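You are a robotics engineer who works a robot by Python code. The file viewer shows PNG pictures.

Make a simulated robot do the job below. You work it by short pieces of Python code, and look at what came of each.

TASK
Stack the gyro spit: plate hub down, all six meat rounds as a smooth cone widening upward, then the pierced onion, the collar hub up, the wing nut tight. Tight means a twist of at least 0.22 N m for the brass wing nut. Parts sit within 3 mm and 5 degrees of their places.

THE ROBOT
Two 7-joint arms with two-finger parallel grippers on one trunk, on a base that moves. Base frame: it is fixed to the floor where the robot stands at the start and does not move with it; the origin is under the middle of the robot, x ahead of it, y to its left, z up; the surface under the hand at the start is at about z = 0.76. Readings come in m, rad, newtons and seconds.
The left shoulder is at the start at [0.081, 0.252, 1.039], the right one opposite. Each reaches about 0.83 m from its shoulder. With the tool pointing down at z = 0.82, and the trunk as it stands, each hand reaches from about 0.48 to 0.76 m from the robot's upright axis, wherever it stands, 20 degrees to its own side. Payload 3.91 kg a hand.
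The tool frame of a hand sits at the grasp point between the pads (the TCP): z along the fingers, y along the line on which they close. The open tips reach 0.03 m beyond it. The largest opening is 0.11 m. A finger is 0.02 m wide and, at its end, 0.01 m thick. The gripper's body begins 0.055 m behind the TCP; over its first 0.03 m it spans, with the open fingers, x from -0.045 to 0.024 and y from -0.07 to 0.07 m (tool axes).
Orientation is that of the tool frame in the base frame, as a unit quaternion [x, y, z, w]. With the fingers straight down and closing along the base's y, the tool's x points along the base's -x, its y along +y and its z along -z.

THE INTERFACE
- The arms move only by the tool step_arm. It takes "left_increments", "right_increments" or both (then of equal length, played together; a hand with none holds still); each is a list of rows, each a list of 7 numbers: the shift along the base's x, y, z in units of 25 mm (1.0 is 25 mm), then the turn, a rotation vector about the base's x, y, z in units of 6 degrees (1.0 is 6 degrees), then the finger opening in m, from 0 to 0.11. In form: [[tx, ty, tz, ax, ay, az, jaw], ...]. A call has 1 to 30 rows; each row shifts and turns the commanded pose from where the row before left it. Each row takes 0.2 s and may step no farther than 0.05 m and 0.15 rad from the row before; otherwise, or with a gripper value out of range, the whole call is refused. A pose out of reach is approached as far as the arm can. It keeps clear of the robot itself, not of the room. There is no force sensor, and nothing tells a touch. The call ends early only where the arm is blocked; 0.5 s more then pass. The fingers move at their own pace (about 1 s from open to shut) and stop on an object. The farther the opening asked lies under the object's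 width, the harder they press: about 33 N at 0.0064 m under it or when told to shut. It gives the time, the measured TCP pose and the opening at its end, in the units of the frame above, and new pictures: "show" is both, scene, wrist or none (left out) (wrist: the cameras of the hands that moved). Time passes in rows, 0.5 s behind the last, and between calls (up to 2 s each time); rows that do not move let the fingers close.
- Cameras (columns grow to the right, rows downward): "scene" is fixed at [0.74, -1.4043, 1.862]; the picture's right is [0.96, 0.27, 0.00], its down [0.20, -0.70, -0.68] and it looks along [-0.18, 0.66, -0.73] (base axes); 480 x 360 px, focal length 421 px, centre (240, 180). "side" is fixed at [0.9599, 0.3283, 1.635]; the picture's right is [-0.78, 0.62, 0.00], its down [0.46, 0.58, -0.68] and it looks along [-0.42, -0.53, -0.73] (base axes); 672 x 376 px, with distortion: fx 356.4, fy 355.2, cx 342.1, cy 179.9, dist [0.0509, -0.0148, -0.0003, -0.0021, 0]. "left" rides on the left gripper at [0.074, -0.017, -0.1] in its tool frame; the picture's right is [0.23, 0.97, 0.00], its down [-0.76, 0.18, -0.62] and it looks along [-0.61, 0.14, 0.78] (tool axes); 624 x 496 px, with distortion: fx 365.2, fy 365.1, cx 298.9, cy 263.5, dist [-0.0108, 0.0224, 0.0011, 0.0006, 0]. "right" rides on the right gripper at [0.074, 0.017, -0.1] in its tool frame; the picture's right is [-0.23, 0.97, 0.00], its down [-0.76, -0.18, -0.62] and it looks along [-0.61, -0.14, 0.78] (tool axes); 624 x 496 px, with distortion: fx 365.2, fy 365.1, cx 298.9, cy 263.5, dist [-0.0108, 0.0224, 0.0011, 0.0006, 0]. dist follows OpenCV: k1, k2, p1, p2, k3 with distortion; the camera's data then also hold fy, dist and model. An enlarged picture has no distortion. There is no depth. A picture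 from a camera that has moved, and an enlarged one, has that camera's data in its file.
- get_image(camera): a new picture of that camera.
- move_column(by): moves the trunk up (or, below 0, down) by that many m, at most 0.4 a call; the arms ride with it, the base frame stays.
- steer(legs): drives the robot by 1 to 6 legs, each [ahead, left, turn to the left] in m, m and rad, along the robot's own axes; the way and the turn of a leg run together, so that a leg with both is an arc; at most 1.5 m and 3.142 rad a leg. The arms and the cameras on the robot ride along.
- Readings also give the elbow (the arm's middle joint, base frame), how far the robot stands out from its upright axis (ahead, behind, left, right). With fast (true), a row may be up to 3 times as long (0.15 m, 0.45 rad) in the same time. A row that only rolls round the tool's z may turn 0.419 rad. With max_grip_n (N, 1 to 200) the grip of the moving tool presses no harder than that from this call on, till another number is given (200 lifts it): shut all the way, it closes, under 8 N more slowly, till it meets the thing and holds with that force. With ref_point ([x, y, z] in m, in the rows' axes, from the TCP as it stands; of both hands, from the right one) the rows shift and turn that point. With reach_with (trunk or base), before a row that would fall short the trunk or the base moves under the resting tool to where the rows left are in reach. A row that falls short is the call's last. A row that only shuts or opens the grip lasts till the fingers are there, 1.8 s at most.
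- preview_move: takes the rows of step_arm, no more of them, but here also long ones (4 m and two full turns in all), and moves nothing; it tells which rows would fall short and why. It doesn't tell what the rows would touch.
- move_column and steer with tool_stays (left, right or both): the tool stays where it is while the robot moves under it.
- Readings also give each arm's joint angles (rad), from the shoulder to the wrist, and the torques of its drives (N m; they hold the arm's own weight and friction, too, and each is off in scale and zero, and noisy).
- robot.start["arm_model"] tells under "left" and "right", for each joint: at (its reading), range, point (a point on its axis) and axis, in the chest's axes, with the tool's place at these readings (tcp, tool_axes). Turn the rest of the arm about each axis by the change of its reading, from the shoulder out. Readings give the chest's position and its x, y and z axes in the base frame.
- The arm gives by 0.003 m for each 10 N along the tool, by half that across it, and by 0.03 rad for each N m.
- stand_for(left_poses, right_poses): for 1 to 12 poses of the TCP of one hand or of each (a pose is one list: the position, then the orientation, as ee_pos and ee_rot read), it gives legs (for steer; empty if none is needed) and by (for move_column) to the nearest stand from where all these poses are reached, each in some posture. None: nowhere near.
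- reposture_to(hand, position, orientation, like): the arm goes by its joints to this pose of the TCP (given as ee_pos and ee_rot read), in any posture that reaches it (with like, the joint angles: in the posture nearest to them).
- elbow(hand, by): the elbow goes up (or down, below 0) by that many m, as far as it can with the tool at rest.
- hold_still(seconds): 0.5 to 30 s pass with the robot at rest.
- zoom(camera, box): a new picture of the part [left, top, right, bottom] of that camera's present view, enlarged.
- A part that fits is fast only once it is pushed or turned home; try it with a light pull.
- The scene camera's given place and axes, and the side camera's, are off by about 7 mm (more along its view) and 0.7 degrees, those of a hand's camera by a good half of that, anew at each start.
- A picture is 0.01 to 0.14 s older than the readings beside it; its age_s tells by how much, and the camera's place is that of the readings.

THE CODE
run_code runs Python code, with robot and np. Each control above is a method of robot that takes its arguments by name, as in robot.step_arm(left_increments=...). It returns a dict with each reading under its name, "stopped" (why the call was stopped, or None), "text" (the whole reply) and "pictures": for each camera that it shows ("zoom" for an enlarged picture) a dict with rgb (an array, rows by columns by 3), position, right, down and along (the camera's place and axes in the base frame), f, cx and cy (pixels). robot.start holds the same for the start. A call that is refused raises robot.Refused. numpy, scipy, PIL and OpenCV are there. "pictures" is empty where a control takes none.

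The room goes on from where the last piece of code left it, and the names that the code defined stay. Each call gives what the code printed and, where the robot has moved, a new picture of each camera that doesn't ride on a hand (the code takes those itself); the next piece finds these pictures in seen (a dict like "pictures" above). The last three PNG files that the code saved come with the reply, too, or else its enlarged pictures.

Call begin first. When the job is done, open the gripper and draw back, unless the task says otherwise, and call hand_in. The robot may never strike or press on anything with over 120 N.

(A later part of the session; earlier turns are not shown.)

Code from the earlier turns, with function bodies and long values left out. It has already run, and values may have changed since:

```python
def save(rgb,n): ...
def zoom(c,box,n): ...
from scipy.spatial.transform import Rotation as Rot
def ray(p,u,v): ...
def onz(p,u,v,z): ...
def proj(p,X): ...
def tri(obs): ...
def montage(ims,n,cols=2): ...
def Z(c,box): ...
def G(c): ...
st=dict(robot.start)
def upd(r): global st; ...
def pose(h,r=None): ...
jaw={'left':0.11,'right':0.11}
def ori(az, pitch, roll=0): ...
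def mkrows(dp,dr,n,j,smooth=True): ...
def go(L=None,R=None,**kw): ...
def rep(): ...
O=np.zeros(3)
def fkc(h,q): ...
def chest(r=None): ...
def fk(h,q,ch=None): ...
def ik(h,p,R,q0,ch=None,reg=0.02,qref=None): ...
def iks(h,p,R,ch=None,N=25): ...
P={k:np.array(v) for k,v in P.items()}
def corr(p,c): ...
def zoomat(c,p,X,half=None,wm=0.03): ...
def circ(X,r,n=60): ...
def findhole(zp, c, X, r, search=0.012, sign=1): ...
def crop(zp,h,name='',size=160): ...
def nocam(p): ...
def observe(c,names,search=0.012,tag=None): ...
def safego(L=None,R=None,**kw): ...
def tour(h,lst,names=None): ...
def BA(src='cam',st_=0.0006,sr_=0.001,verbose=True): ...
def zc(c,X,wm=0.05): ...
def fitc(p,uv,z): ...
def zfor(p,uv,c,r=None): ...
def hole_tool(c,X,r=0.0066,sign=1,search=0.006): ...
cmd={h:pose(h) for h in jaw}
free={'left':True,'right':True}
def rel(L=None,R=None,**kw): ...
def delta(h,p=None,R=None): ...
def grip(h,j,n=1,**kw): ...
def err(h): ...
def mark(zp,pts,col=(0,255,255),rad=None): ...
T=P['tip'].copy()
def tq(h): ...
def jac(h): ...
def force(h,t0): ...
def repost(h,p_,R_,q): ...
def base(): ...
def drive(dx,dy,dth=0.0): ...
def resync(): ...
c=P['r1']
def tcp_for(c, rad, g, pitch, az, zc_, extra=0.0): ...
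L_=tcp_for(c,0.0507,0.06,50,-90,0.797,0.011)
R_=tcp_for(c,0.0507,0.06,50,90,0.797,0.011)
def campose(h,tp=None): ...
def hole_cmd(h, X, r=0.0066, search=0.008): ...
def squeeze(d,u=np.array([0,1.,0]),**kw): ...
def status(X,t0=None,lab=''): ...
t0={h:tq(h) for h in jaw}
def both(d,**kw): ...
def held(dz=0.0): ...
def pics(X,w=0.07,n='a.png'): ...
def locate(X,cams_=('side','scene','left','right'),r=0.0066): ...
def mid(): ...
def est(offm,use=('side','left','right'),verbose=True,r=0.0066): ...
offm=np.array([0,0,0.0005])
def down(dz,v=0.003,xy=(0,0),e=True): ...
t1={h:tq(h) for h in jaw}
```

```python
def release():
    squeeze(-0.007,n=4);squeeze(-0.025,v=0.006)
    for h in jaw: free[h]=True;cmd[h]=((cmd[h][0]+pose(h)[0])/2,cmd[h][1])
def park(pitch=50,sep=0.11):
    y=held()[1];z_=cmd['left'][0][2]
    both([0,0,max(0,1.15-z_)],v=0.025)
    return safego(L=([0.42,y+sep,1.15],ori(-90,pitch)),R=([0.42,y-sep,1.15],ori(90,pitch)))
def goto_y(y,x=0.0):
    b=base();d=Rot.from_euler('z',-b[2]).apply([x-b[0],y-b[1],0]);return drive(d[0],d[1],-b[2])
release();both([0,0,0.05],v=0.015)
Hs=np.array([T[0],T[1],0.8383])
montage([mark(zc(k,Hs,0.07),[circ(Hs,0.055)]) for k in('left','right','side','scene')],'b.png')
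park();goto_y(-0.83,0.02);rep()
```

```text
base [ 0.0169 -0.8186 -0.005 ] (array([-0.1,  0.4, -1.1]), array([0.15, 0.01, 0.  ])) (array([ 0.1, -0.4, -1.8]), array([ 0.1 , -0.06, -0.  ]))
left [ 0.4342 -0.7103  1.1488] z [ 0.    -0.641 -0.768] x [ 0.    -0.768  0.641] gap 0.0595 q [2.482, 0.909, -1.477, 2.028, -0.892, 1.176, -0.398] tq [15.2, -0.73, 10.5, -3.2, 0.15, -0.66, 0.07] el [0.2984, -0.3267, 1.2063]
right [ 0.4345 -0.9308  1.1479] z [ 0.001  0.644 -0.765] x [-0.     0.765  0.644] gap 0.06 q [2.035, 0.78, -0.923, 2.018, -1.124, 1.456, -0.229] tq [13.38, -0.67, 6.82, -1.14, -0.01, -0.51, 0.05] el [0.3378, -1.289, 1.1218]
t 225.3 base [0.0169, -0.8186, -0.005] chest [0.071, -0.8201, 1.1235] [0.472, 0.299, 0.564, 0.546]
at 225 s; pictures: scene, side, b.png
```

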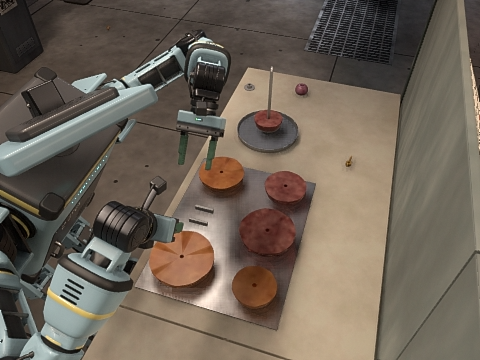

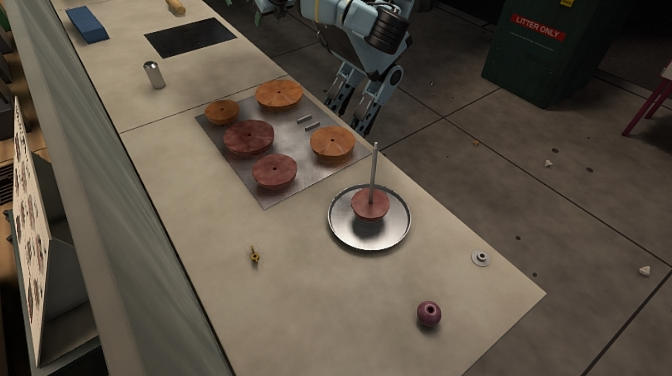

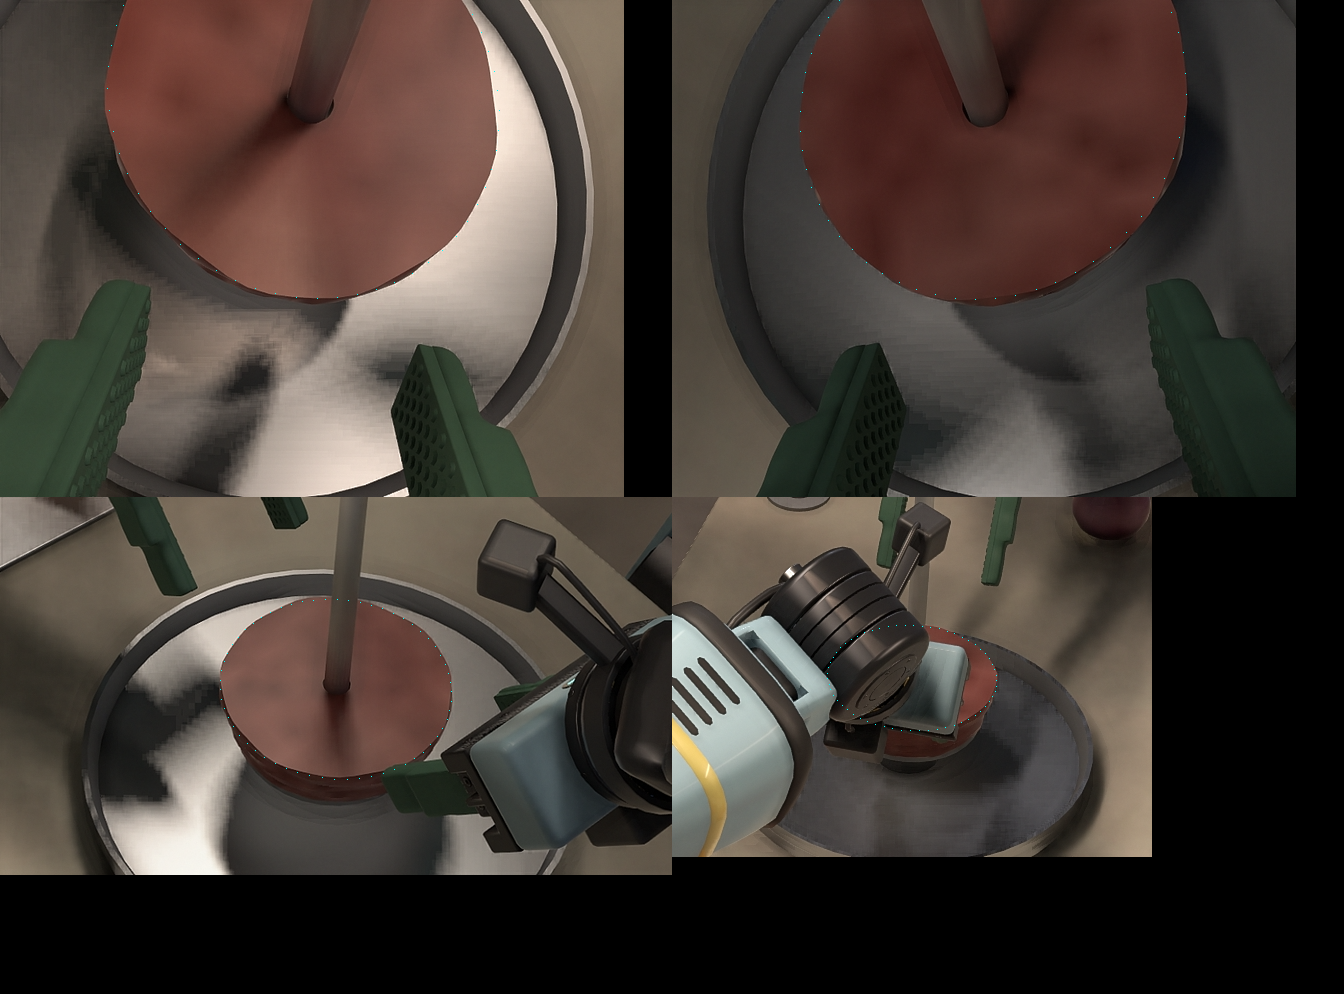

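```python
RT={f'r{k}':0.055+0.00785*(k-1) for k in range(1,7)}
def approach(k,g,pitch):
    global c,L_,R_
    c=P[k];rad=RT[k]-0.004;grip('both',g)
    L_=tcp_for(c,rad,g,pitch,-90,0.797,0.011);R_=tcp_for(c,rad,g,pitch,90,0.797,0.011)
    up=lambda X,d:(X[0]+[0,0,d],X[1])
    if safego(L=up(L_,0.10),R=up(R_,0.10),v=0.02) is None: return False
    if safego(L=up(L_,0.04),R=up(R_,0.04),v=0.01) is None: return False
    ob=[]
    for h in jaw:
        zp,hh=hole_tool(h,c,search=0.01);q=corr(zp,h);print(h,((onz(q,*hh['uv'],0.8132)-c)*1000).round(1),hh['inl'])
    if safego(L=L_,R=R_,v=0.005) is None: return False
    print(err('left'),err('right'));rep();return True
ok=approach('r2',0.07,50);pics(c,0.09)
```

```text
left [ 0.4  0.8 -0.1] 1.0
right [ 1.2 -0.3 -0.1] 1.0
(array([-0.2, -1.3,  0.7]), array([ 0.13, -0.  , -0.  ])) (array([-0.1,  0.6, -0.6]), array([ 0.1 , -0.06, -0.02]))
left [ 0.6252 -0.749   0.8144] z [ 0.    -0.641 -0.768] x [ 0.    -0.768  0.641] gap 0.0694 q [1.819, 0.48, -1.627, 1.206, -1.094, 0.913, -1.098] tq [22.51, 1.55, 10.57, -0.84, 0.41, -0.15, 0.05] el [0.3888, -0.445, 1.0377]
right [ 0.6254 -0.9172  0.8128] z [ 0.001  0.644 -0.765] x [-0.     0.765  0.644] gap 0.07 q [1.562, 0.468, -1.15, 1.199, -1.45, 1.171, -1.07] tq [17.46, 0.1, 7.04, 3.27, 0.33, -0.31, 0.04] el [0.3587, -1.2003, 0.977]
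t 234.2 base [0.0169, -0.8188, -0.005] chest [0.0705, -0.8208, 1.1241] [0.663, 0.298, 0.449, 0.457]
at 234 s; pictures: scene, side, a.png
```

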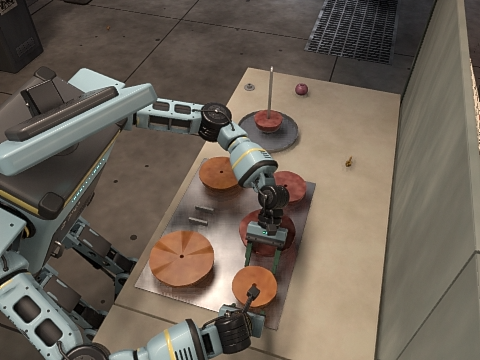

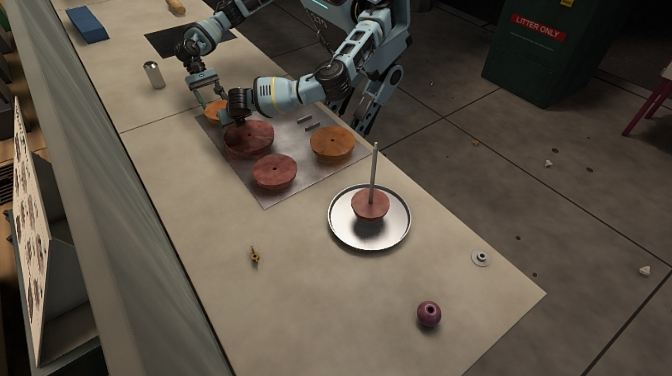

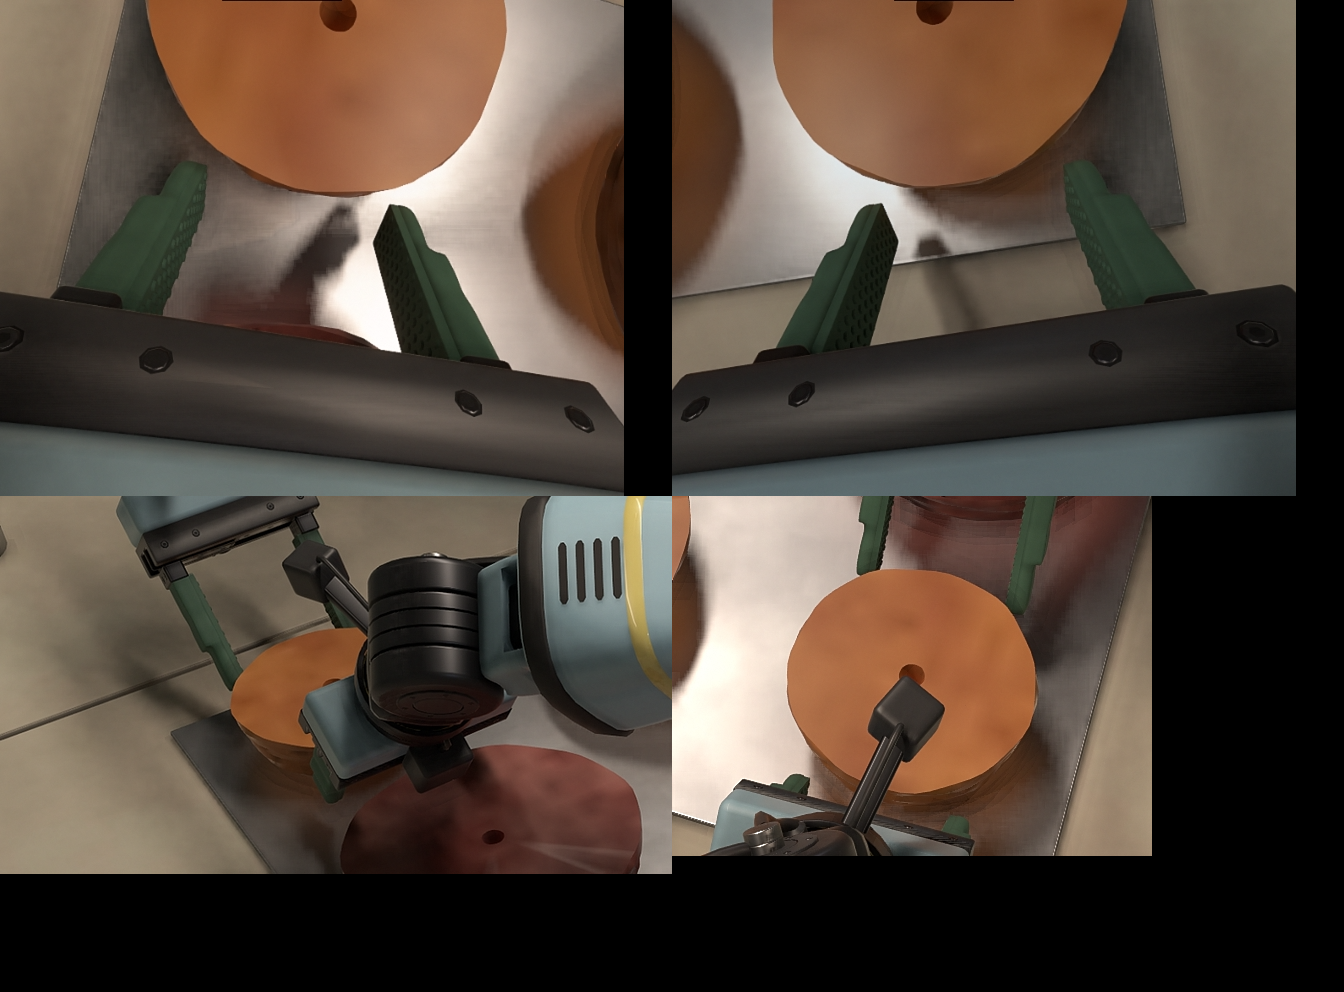

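```python
def clamp(inter):
    global t0,offm,dz0
    free['left']=free['right']=False
    squeeze(0.007,n=4);t0={h:tq(h) for h in jaw};status(c,t0,'4')
    squeeze(0.005,n=4);status(c,t0,'-1')
    squeeze(0.002,n=3);status(c,t0,'-3');m=[mid()];dd=[pose('left')[0][2]-pose('right')[0][2]]
    squeeze(inter-0.003,n=3);status(c,t0,f'-{inter*1000}');m.append(mid());dd.append(pose('left')[0][2]-pose('right')[0][2])
    offm=np.array([0,0,0.8132-np.mean(m,0)[2]]);dz0=np.mean(dd);print('offm',offm,'dz0',dz0,'mid-c',np.mean(m,0)-c)
    for dz in (0.004,0.008):
        both([0,0,dz],v=0.002);status(held(),t0,'up')
clamp(0.0058);pics(held(),0.08)
```

```text
4 | l hole-tcp [  0.4 -78.6  -0.4] r13.06 err [ 0.1 -0.7 -0.5] F [-0. -0. -0.] g0.0694 | r hole-tcp [ 0.7 79.9 -0.1] r13.16 err [-0.2 -1.  -0.9] F [-0. -0. -0.] g0.07
-1 | l hole-tcp [ -0.7 -74.3  -0.4] r13.04 err [ 1.2  0.8 -0.8] F [-0.6  0.5 -0. ] g0.0694 | r hole-tcp [ 0.3 75.3 -0.1] r13.19 err [ 0.  -0.5 -0.2] F [ 0.8  1.1 -1.4] g0.07
-3 | l hole-tcp [ -0.6 -74.3  -0.4] r12.98 err [ 2.   2.  -1.2] F [ 0.3  3.3 -2.8] g0.07 | r hole-tcp [ 0.8 74.3 -0.1] r13.21 err [ 1.6 -2.7 -1.3] F [-0.5 -3.  -1.3] g0.0703
-5.8 | l hole-tcp [ -0.5 -74.1  -0.4] r12.94 err [ 1.5  4.4 -0.8] F [ 0.3  8.6 -3. ] g0.0703 | r hole-tcp [ 0.6 74.3 -0.1] r13.22 err [ 1.7 -5.4 -1.3] F [-1.3 -8.8 -1.8] g0.0704
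offm [0.     0.     0.0008] dz0 0.0005999999999999339 mid-c [ 0.0017 -0.0005 -0.0009]
up | l hole-tcp [ -0.5 -73.8  -0.2] r12.74 err [ 1.   4.4 -1.4] F [-1.1 10.  -2.1] g0.0703 | r hole-tcp [ 0.6 74.3  0.2] r13.18 err [ 2.3 -4.7 -2.4] F [-0.6 -8.2 -3.6] g0.0704
up | l hole-tcp [ -0.5 -73.8  -0.2] r12.80 err [ 0.6  4.3 -0.7] F [-0.4  9.7 -3.2] g0.0703 | r hole-tcp [ 0.6 74.2  0.2] r13.01 err [ 0.4 -5.1 -3.9] F [-0.5 -8.5 -3.1] g0.0704
at 241 s; pictures: scene, side, a.png
```

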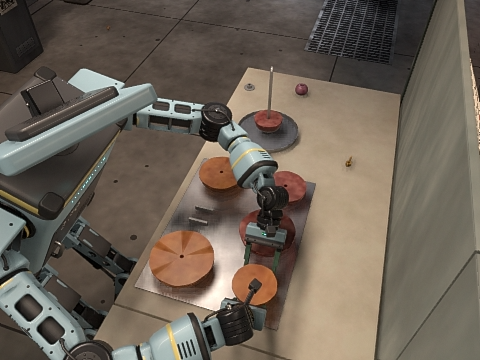

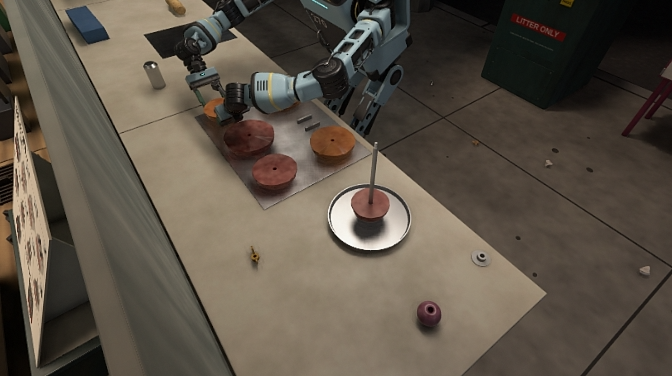

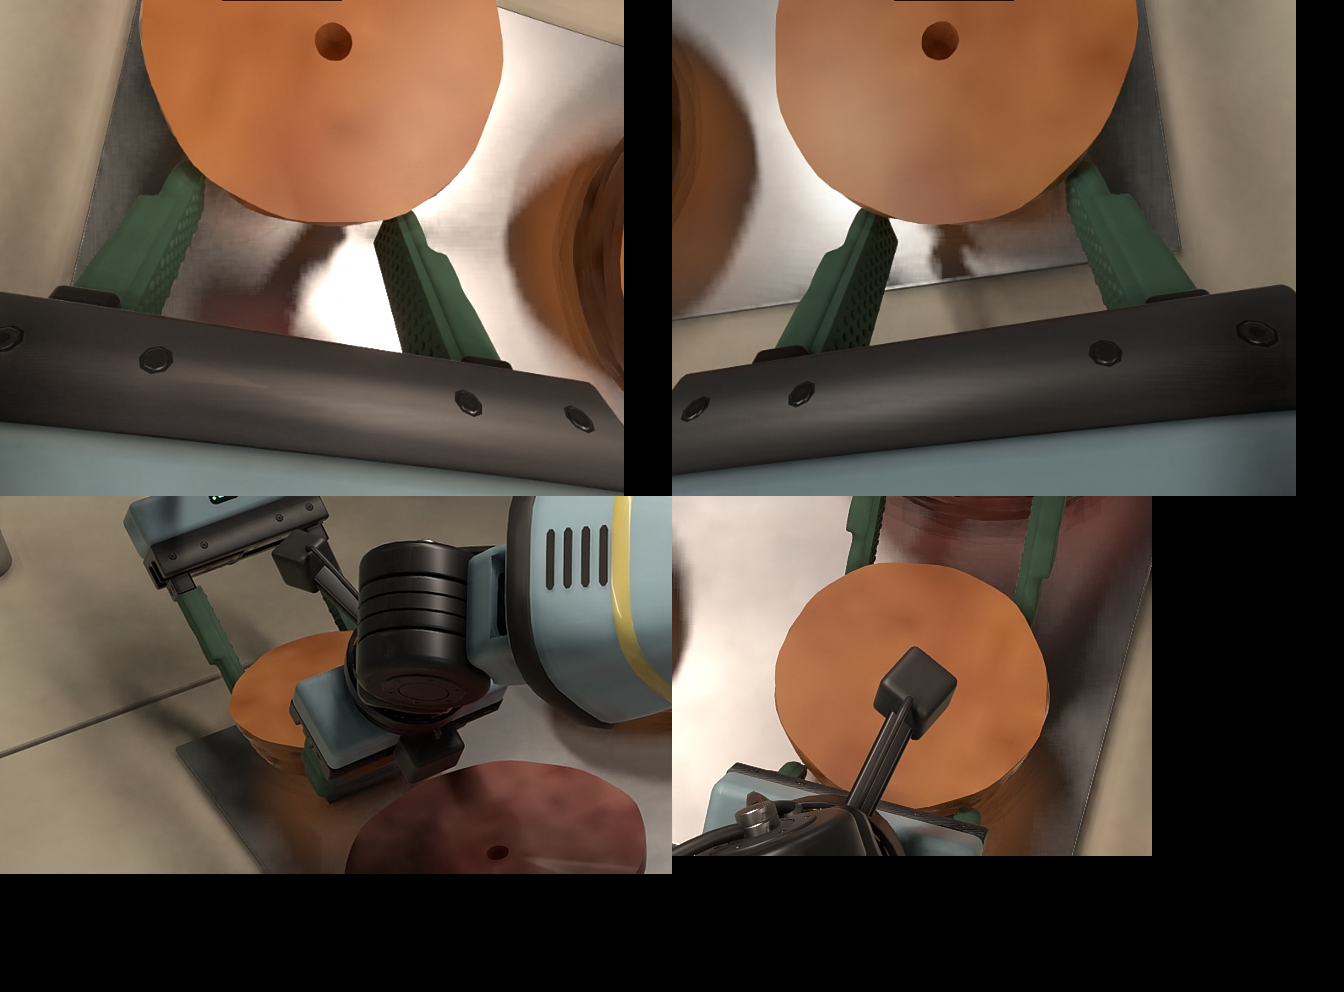

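```python
def okmove(d,**kw):
    t=both(d,preview=True)['text']
    if 'every row is in reach' not in t: raise RuntimeError(t)
    r=both(d,**kw)
    if r['stopped'] or 'out of reach' in r['text']: raise RuntimeError('stopped')
    return r
def slip(ref,lab=''):
    out=[]
    for h in jaw:
        Xh,hh,q=hole_cmd(h,held());out.append(Xh-cmd[h][0] if Xh is not None else np.full(3,np.nan))
    out=np.array(out)
    if ref is not None:
        d=np.abs(np.abs(out[:,1])-np.abs(ref[:,1])).max();print(lab,'slip mm',((out-ref)[:,:2]*1000).round(1).ravel(),'err',err('left')[0],err('right')[0])
        if d>0.0025: raise RuntimeError('slip')
    return out
def carry():
    global ref
    ref=slip(None)
    okmove([0,0,0.05],v=0.008);slip(ref,'a')
    okmove([(0.43-held()[0])*0.6,0,0.10],v=0.01);slip(ref,'b')
    okmove([0.43-held()[0],0,1.125-held()[2]],v=0.01);slip(ref,'c')
    goto_y(base()[1]+T[1]-held()[1],0.005);slip(ref,'d')
    d=T-mid();d[2]=0;okmove(d,v=0.01);slip(ref,'e')
def align():
    for i in range(3):
        X=est(offm);d=T-X;dl=(dz0-(pose('left')[0][2]-pose('right')[0][2]))*0.25
        k=0.8 if i==0 else 0.6
        rel(L=([k*d[0],k*d[1],(d[2]+0.047-0.005*i)+dl],O),R=([k*d[0],k*d[1],(d[2]+0.047-0.005*i)-dl],O),n=3)
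    return est(offm)
squeeze(0.0015,n=3);status(held(),t0,'more')
carry();X=align();pics(held(-0.02),0.07)
```

```text
more | l hole-tcp [ -0.4 -73.7  -0.2] r12.82 err [ 2.5  5.  -1.7] F [-1.2 12.4 -1.4] g0.0703 | r hole-tcp [ 0.6 74.3  0.2] r13.18 err [ 0.8 -7.4 -2.9] F [-1.1 -9.4 -3.5] g0.0704
a slip mm [-0.1 -0.2  0.1 -0.2] err [ 0.8  5.2 -1.6] [ 1.2 -6.8 -3. ]
b slip mm [-0.3 -0.6  0.3 -0.7] err [ 2.   5.2 -2.1] [ 1.6 -6.5  1. ]
c slip mm [-0.1 -0.3  0.2 -0.4] err [ 1.3  5.3 -2.1] [-0.9 -6.3 -1.8]
base [ 0.0074 -0.1157 -0.005 ] (array([ 0.3,  6.2, -0.9]), array([1.05, 0.06, 0.2 ])) (array([-0.3, -6.2, -1.8]), array([-0.85,  0.01, -0.2 ]))
d slip mm [ 0.1 -0.3 -0.1 -0.4] err [ 0.3  6.2 -0.9] [-0.3 -6.2 -1.8]
e slip mm [ 0.1 -0.3 -0.1 -0.4] err [ 1.   6.9 -2.5] [ 0.2 -5.3 -1.1]
  tcp [ 0.6  0.8 58.4] side [1.4 0.5] left [1.5 2.5] right [ 1.6 -0.3] => [ 1.1  0.6 58.1] dzLR -1.0 sep 145.7
  tcp [ 0.5 -0.2 46.7] side [ 0.2 -0.8] left [ 0.7 -1.3] right [ 1.2 -0.7] => [ 0.6 -0.5 46.9] dzLR 0.6 sep 145.8
  tcp [-0.9  1.  42. ] side [0.2 0.1] left [ 1.6 -0.4] right [ 1.1 -1.5] => [ 0.2  0.1 41.9] dzLR 0.7 sep 145.0
  tcp [-0.1 -0.7 37.7] side [ 0.6 -0.5] left [ 2.3 -0.3] right [ 1.6 -1.8] => [ 0.6 -0.7 37.5] dzLR 1.1 sep 144.5
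at 278 s; pictures: scene, side, a.png
```

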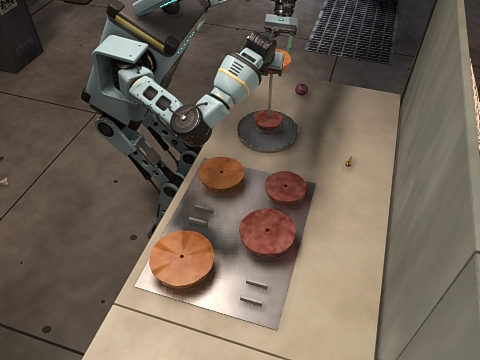

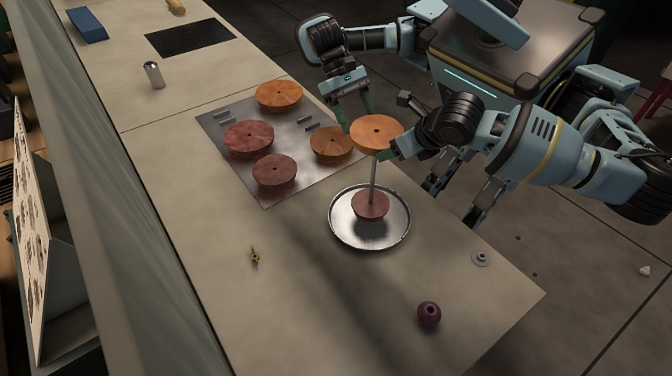

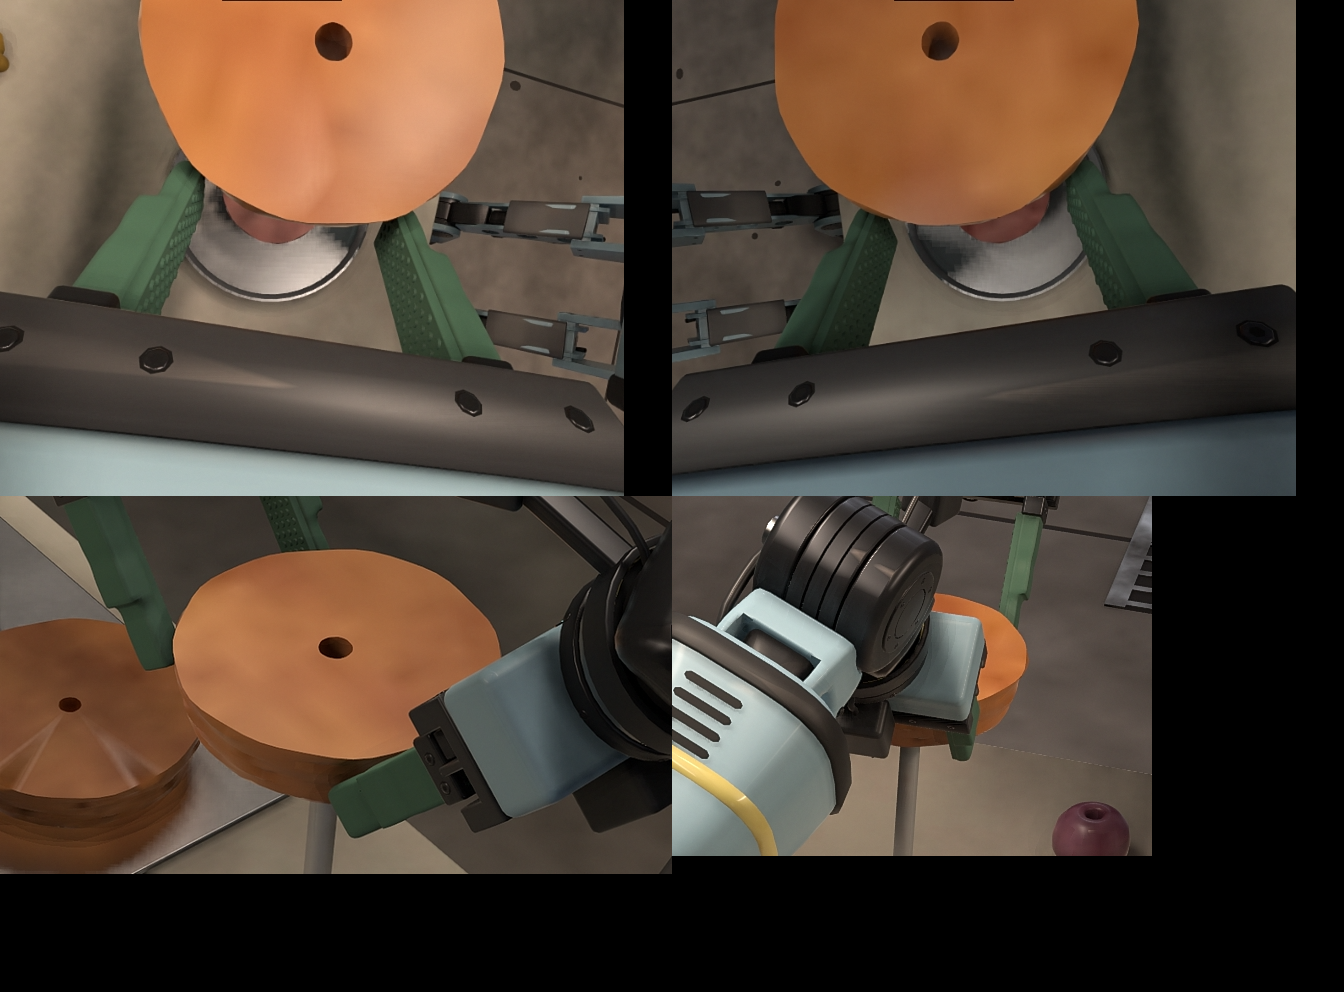

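```python
def thread(X):
    e0=mid()[2]-held()[2]
    for dz in (0.005,0.006,0.007,0.007,0.006,0.006):
        d=(T-X)[:2]*0.4;r=down(dz,xy=d);X=est(offm)
        if r['stopped'] or (mid()[2]-held()[2])-e0>0.003: raise RuntimeError('halt')
def slide(ztop):
    e0=mid()[2]-held()[2]
    goal=ztop-offm[2]+0.011
    steps=[0.012,0.02]
    while mid()[2]-goal>0.002:
        dz=min(steps.pop(0) if steps else 0.045,mid()[2]-goal)
        t=both([0,0,-dz],preview=True)['text']
        if 'every row' not in t: raise RuntimeError(t)
        r=down(dz,v=0.006)
        if r['stopped'] or (mid()[2]-held()[2])-e0>0.003: raise RuntimeError('halt')
    t1={h:tq(h) for h in jaw}
    for dz in (0.004,0.003,0.002,0.002,0.002,0.002,0.002,0.002):
        r=down(dz,v=0.002);F=force('left',t1['left'])+force('right',t1['right']);print('   cum',F,'top',(mid()+offm).round(4))
        if r['stopped'] or F[2]>7: break
thread(X);slide(0.8684);pics(held(-0.02),0.08)
```

```text
z 1.0991 dF [ 0.5 -0.8  0.6] err [ 2.4  5.8 -1.6] [ 1.2 -5.1 -1. ]
  tcp [ 0.1  0.4 33. ] side [0.9 0.4] left [1.6 0.5] right [ 1.2 -0.7] => [ 0.7  0.2 32.8] dzLR 0.4 sep 144.3
z 1.0931 dF [ 0.1 -0.4  0.6] err [ 2.   7.  -1.2] [ 0.6 -4.8 -2.5]
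  tcp [-0.6  1.1 26.4] side [0.2 0.1] left [0.8 1.2] right [ 1.  -2.2] => [ 0.1  0.2 26.1] dzLR 2.3 sep 145.2
z 1.0861 dF [ 0.5  0.9 -0.1] err [ 1.3  6.1 -1.2] [ 1.  -5.  -2.2]
  tcp [-0.8  0.5 19.6] side [-0.5 -0. ] left [-0.2  1.6] right [-0.4  0.4] => [-0.5  0.3 19.6] dzLR 2.0 sep 144.6
z 1.0791 dF [-0.2 -1.3 -0.2] err [ 2.5  6.2 -1.9] [ 0.5 -5.7 -2.6]
  tcp [-0.3  0.  12. ] side [-0.5 -0.8] left [ 0.6 -1.1] right [2.  0.3] => [ 0.3 -0.2 12.5] dzLR 1.7 sep 145.3
z 1.0731 dF [ 0.   1.5 -0.3] err [ 2.2  5.9 -0.7] [ 0.7 -5.2 -1.9]
  tcp [-0.4  0.2  7. ] side [0.1 0.2] left [ 0.4 -0.5] right [ 1.1 -1.3] => [ 0.  -0.1  6.8] dzLR 2.2 sep 144.5
z 1.0671 dF [0.1 0.8 0.6] err [ 2.1  6.2 -1.9] [ 1.7 -4.2 -1.1]
  tcp [0.  0.9 0.8] side [0.4 0.7] left [-0.4  1.8] right [ 1.6 -0.2] => [0.3 0.7 0.6] dzLR 0.2 sep 143.8
z 1.0551 dF [ 0.7 -1.  -0.4] err [ 2.   7.1 -2.1] [ 0.6 -5.3 -2.1]
z 1.0351 dF [0.2 0.6 0.1] err [ 3.   6.5 -2.1] [ 0.7 -6.5 -2.6]
z 0.9901 dF [ 1.2 -0.4 -1. ] err [ 2.7  6.5 -1.6] [ 1.1 -4.9 -3.2]
z 0.9451 dF [ 2.5 -0.2 -3.6] err [ 2.6  7.  -2.3] [ 1.  -5.1 -2.5]
z 0.9001 dF [ 1.9 -1.   2.6] err [ 2.9  7.4 -1.4] [ 0.2 -4.8 -4. ]
z 0.8813 dF [ 1.1  0.4 -0.4] err [ 1.2  5.5 -3. ] [ 1.  -4.4 -3.1]
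z 0.8773 dF [ 0.8 -0.3 -1.6] err [ 2.2  6.2 -2.7] [ 0.3 -5.2 -3.6]
   cum [ 0.8 -0.3 -1.6] top [ 0.5008 -0.1269  0.875 ]
z 0.8743 dF [ 0.1 -0.8  0. ] err [ 2.1  5.6 -1.8] [ 1.2 -5.4 -3.5]
   cum [ 0.9 -1.2 -1.6] top [ 0.5012 -0.1273  0.8724]
z 0.8723 dF [-0.6  0.9  0.9] err [ 1.6  6.7 -1.6] [ 1.8 -6.6 -2.7]
   cum [ 0.1 -0.2 -0.7] top [ 0.5012 -0.1274  0.871 ]
z 0.8703 dF [-1.1 -0.3  3.7] err [ 1.7  6.4 -1.8] [ 0.4 -4.4 -2.4]
   cum [-0.9 -0.5  2.9] top [ 0.5006 -0.1264  0.869 ]
z 0.8683 dF [0.9 1.1 0.7] err [ 1.3  6.6 -1. ] [ 1.1 -5.5 -2.2]
   cum [0.  0.6 3.6] top [ 0.5008 -0.1268  0.8675]
z 0.8663 dF [ 0.3 -1.3 -1.9] err [ 2.2  6.5 -1.3] [ 0.7 -5.1 -2.4]
   cum [ 0.2 -0.7  1.8] top [ 0.501  -0.1267  0.8652]
z 0.8643 dF [ 1.6 -0.3  2.3] err [ 2.2  4.1 -0.8] [ 1.  -3.5 -1.2]
   cum [ 1.8 -1.   4.1] top [ 0.5012 -0.1271  0.8641]
z 0.8623 dF [ 1.  -2.   0.2] err [2.5 5.4 0.1] [ 0.7 -4.  -1.5]
   cum [ 2.8 -3.1  4.3] top [ 0.5012 -0.1267  0.8624]
at 303 s; pictures: scene, side, a.png
```

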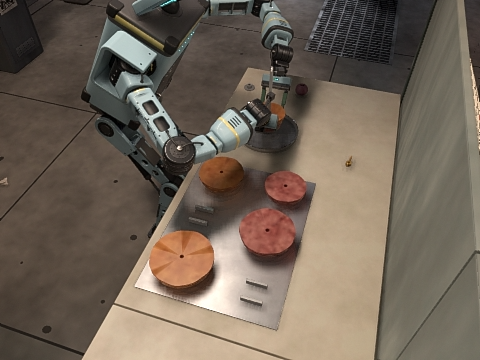

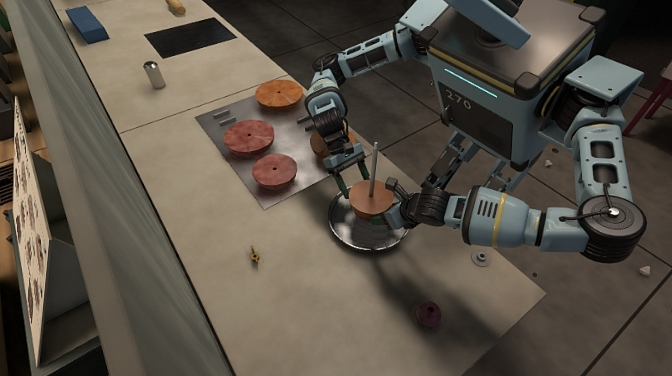

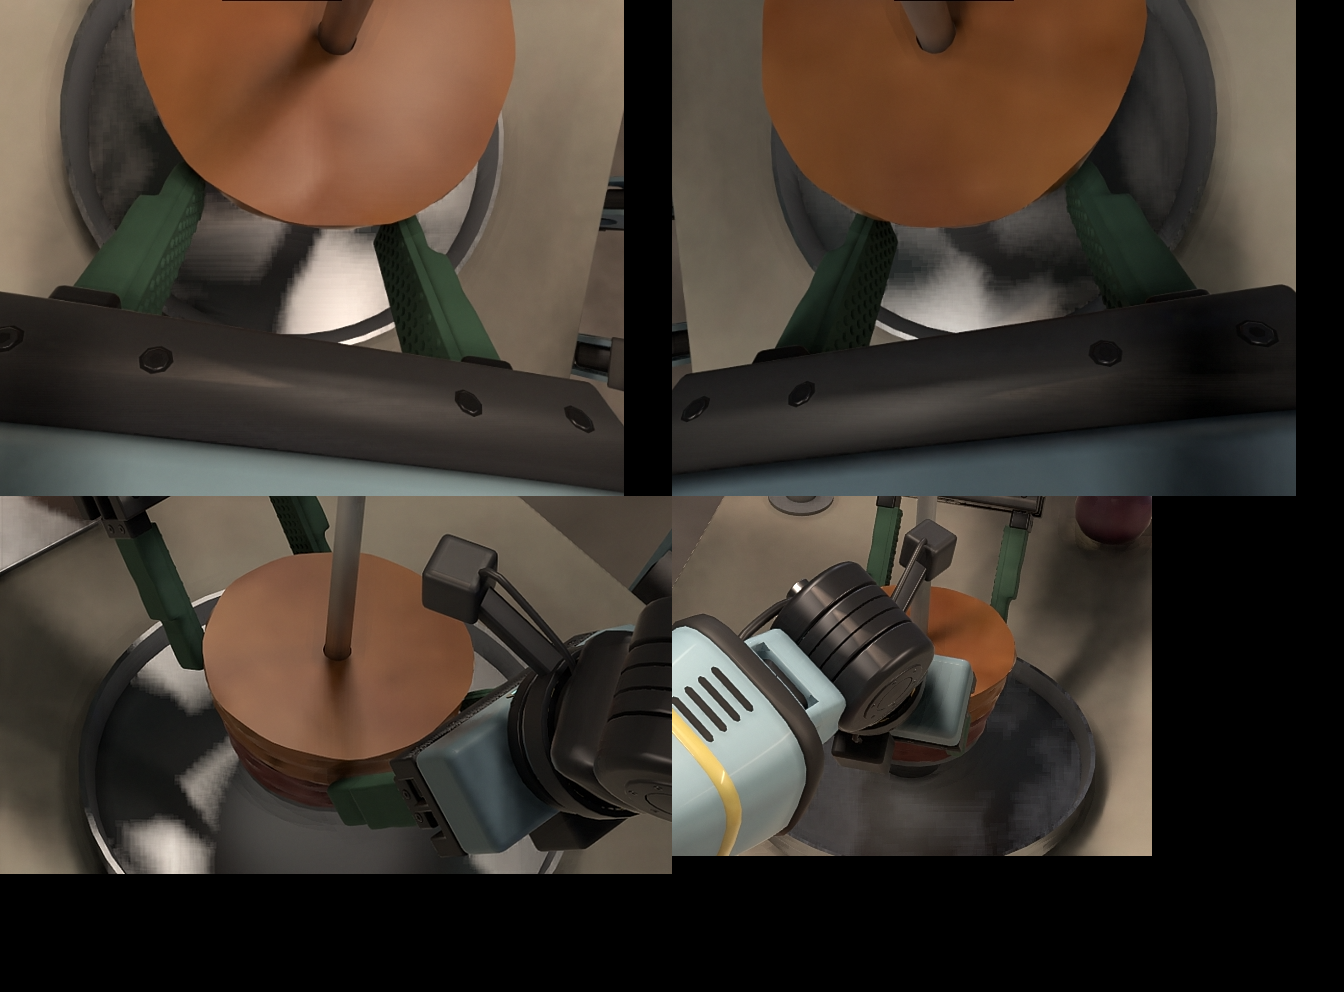

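```python
def checktop(k,ztop,n='b.png'):
    Hs=np.array([T[0],T[1],ztop]);ims=[]
    for cam in('left','right','side','scene'):
        z_=zc(cam,Hs-[0,0,0.02],RT[k]+0.03)
        if z_: ims.append(mark(z_,[circ(Hs,RT[k],120),circ(Hs,0.0066,20)]))
    montage(ims,n)
release();park();goto_y(P['r3'][1],0.02)
checktop('r2',0.8684)
ok=approach('r3',0.08,48);pics(c,0.1)
```

```text
base [ 0.0203 -0.4392 -0.011 ] (array([-0. , -0.5, -0. ]), array([ 0.04,  0.04, -0.03])) (array([ 0. ,  0.5, -0.7]), array([ 0.1 , -0.06,  0.03]))
STOPPED: stopped in row 15 (left hand): the arm was blocked; the commanded pose is now the measured one
!! ['stopped in row 15 (left hand): the arm was blocked; the commanded pose is now the measured one']
STOPPED: stopped in row 6 (left hand): the arm was blocked; the commanded pose is now the measured one
!! ['stopped in row 6 (left hand): the arm was blocked; the commanded pose is now the measured one']
left [-1.   0.4  0. ] 1.0
right [ 0.9 -0.6  0. ] 1.0
STOPPED: stopped in row 5 (left hand): the arm was blocked; the commanded pose is now the measured one
!! ['stopped in row 5 (left hand): the arm was blocked; the commanded pose is now the measured one']
(array([0., 0., 0.]), array([0., 0., 0.])) (array([0., 0., 0.]), array([0., 0., 0.]))
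left [ 0.6177 -0.3392  0.9919] z [ 0.064 -0.684 -0.727] x [-0.031 -0.73   0.683] gap 0.0793 q [2.061, 0.661, -1.545, 1.466, -1.051, 1.021, -0.909] tq [21.66, 0.87, 11.86, -1.77, 0.37, -0.56, -0.02] el [0.372, -0.0092, 1.1217]
right [ 0.6064 -0.5342  0.9309] z [-0.     0.667 -0.745] x [-0.004  0.745  0.667] gap 0.0802 q [1.669, 0.557, -1.082, 1.433, -1.408, 1.278, -0.853] tq [17.0, 0.27, 7.68, 2.53, 0.32, -0.39, 0.02] el [0.3663, -0.8464, 1.02]
t 322.6 base [0.02, -0.439, -0.011] chest [0.0709, -0.4393, 1.1295] [0.651, 0.296, 0.502, 0.486]
at 323 s; pictures: scene, side, b.png, a.png
```

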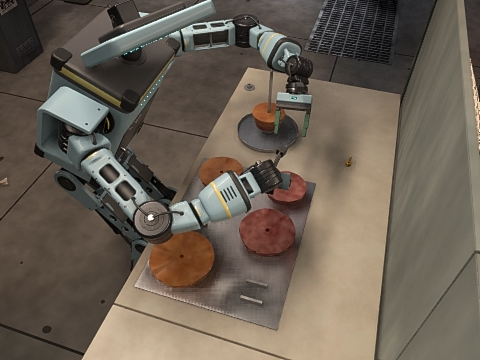

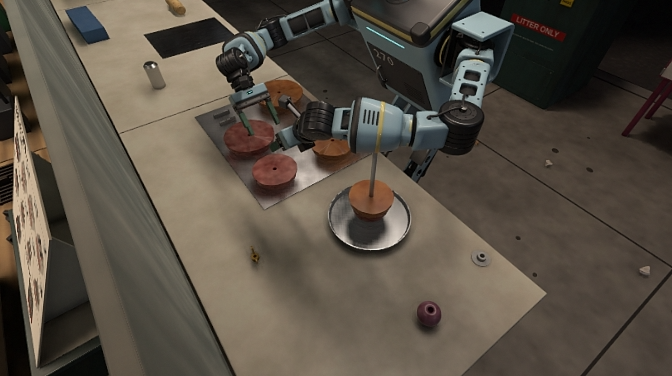

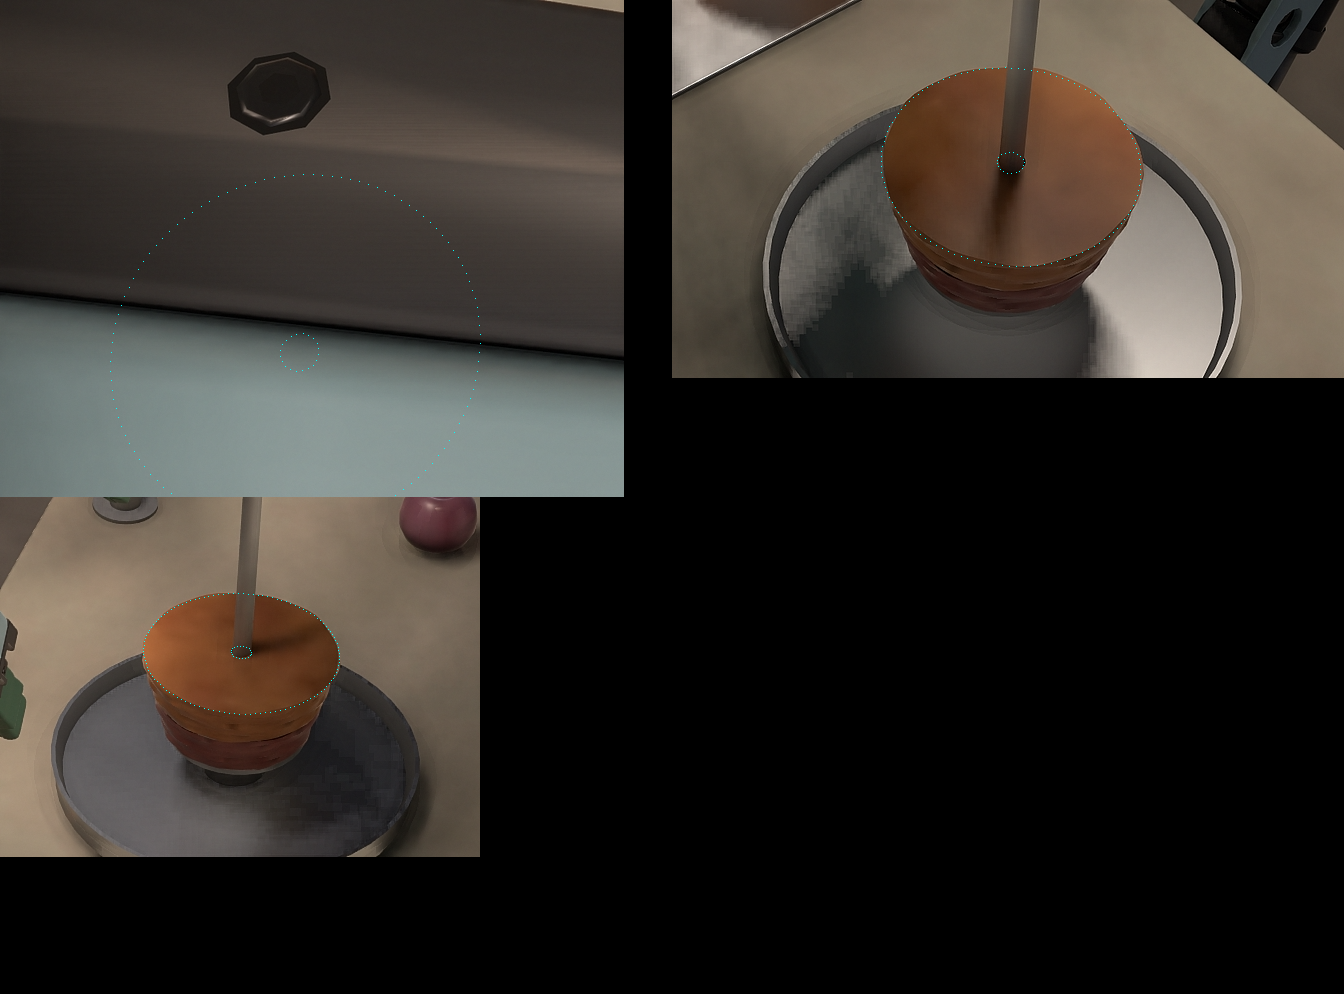

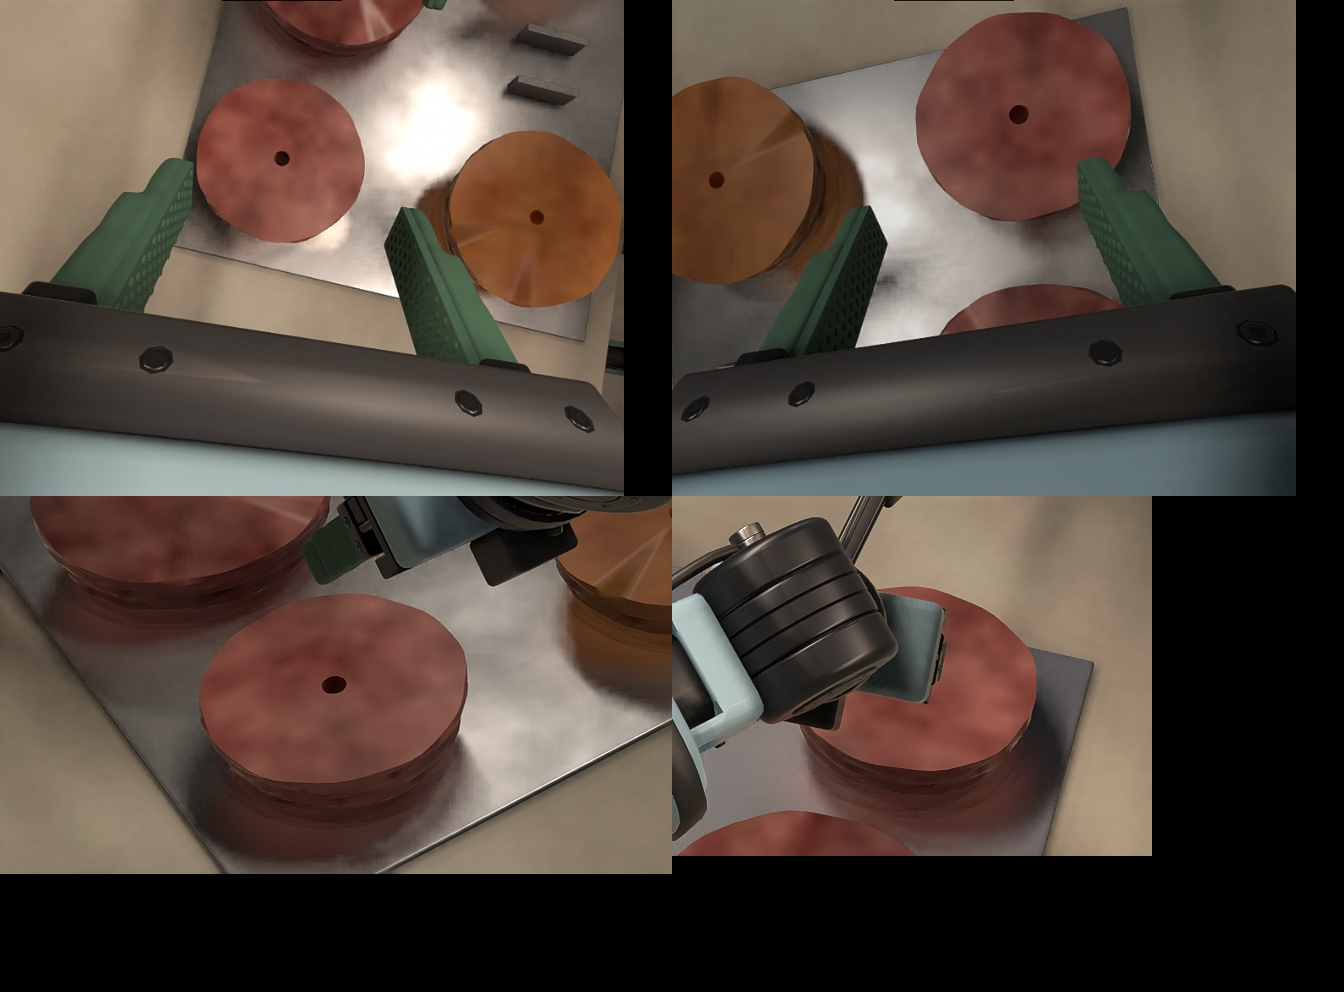

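```python
_rel2=rel
def rel(L=None,R=None,**kw):
    r=_rel2(L,R,**kw)
    if not kw.get('preview') and (r.get('stopped') or 'out of reach' in r['text']): raise RuntimeError('move stopped')
    return r
def segdist(a,b,p0,p1):
    s=np.linspace(0,1,25)[:,None];A=a+(b-a)*s;t=np.clip(((A-p0)@(p1-p0))/((p1-p0)@(p1-p0)),0,1)[:,None]
    return np.linalg.norm(A-(p0+t*(p1-p0)),axis=1).min()
def clear(h,q=None,ch=None):
    p,R_,pts,_=fk(h,st[h+'_joint angles'] if q is None else q,ch);a=np.array([T[0],T[1],0.78])
    return np.array([segdist(pts[1],pts[3],a,T),segdist(pts[3],pts[5],a,T),segdist(pts[5],p,a,T)])
print('axis distances now',clear('left'))
rel(L=([0,0,0.07],O),R=([0,0,0.07],O),v=0.012);print(clear('left'))
safego(L=([0.45,-0.34,1.13],ori(-90,48)),R=([0.45,-0.56,1.13],ori(90,48)),v=0.02);print(clear('left'))
ims=[mark(zc(k,T,0.012),[T,circ(T-[0,0,0.025],0.006)]) for k in('side','scene')]
Hs=np.array([T[0],T[1],0.8684])
ims+=[mark(zc(k,Hs-[0,0,0.03],0.11),[circ(Hs,RT['r2'],120),circ(Hs,0.0066,20)]) for k in('side','scene')]
montage(ims,'a.png')
```

```text
axis distances now [0.1836 0.0595 0.1472]
[0.1918 0.1106 0.1851]
[0.2884 0.2016 0.2046]
at 328 s; pictures: scene, side, a.png
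```

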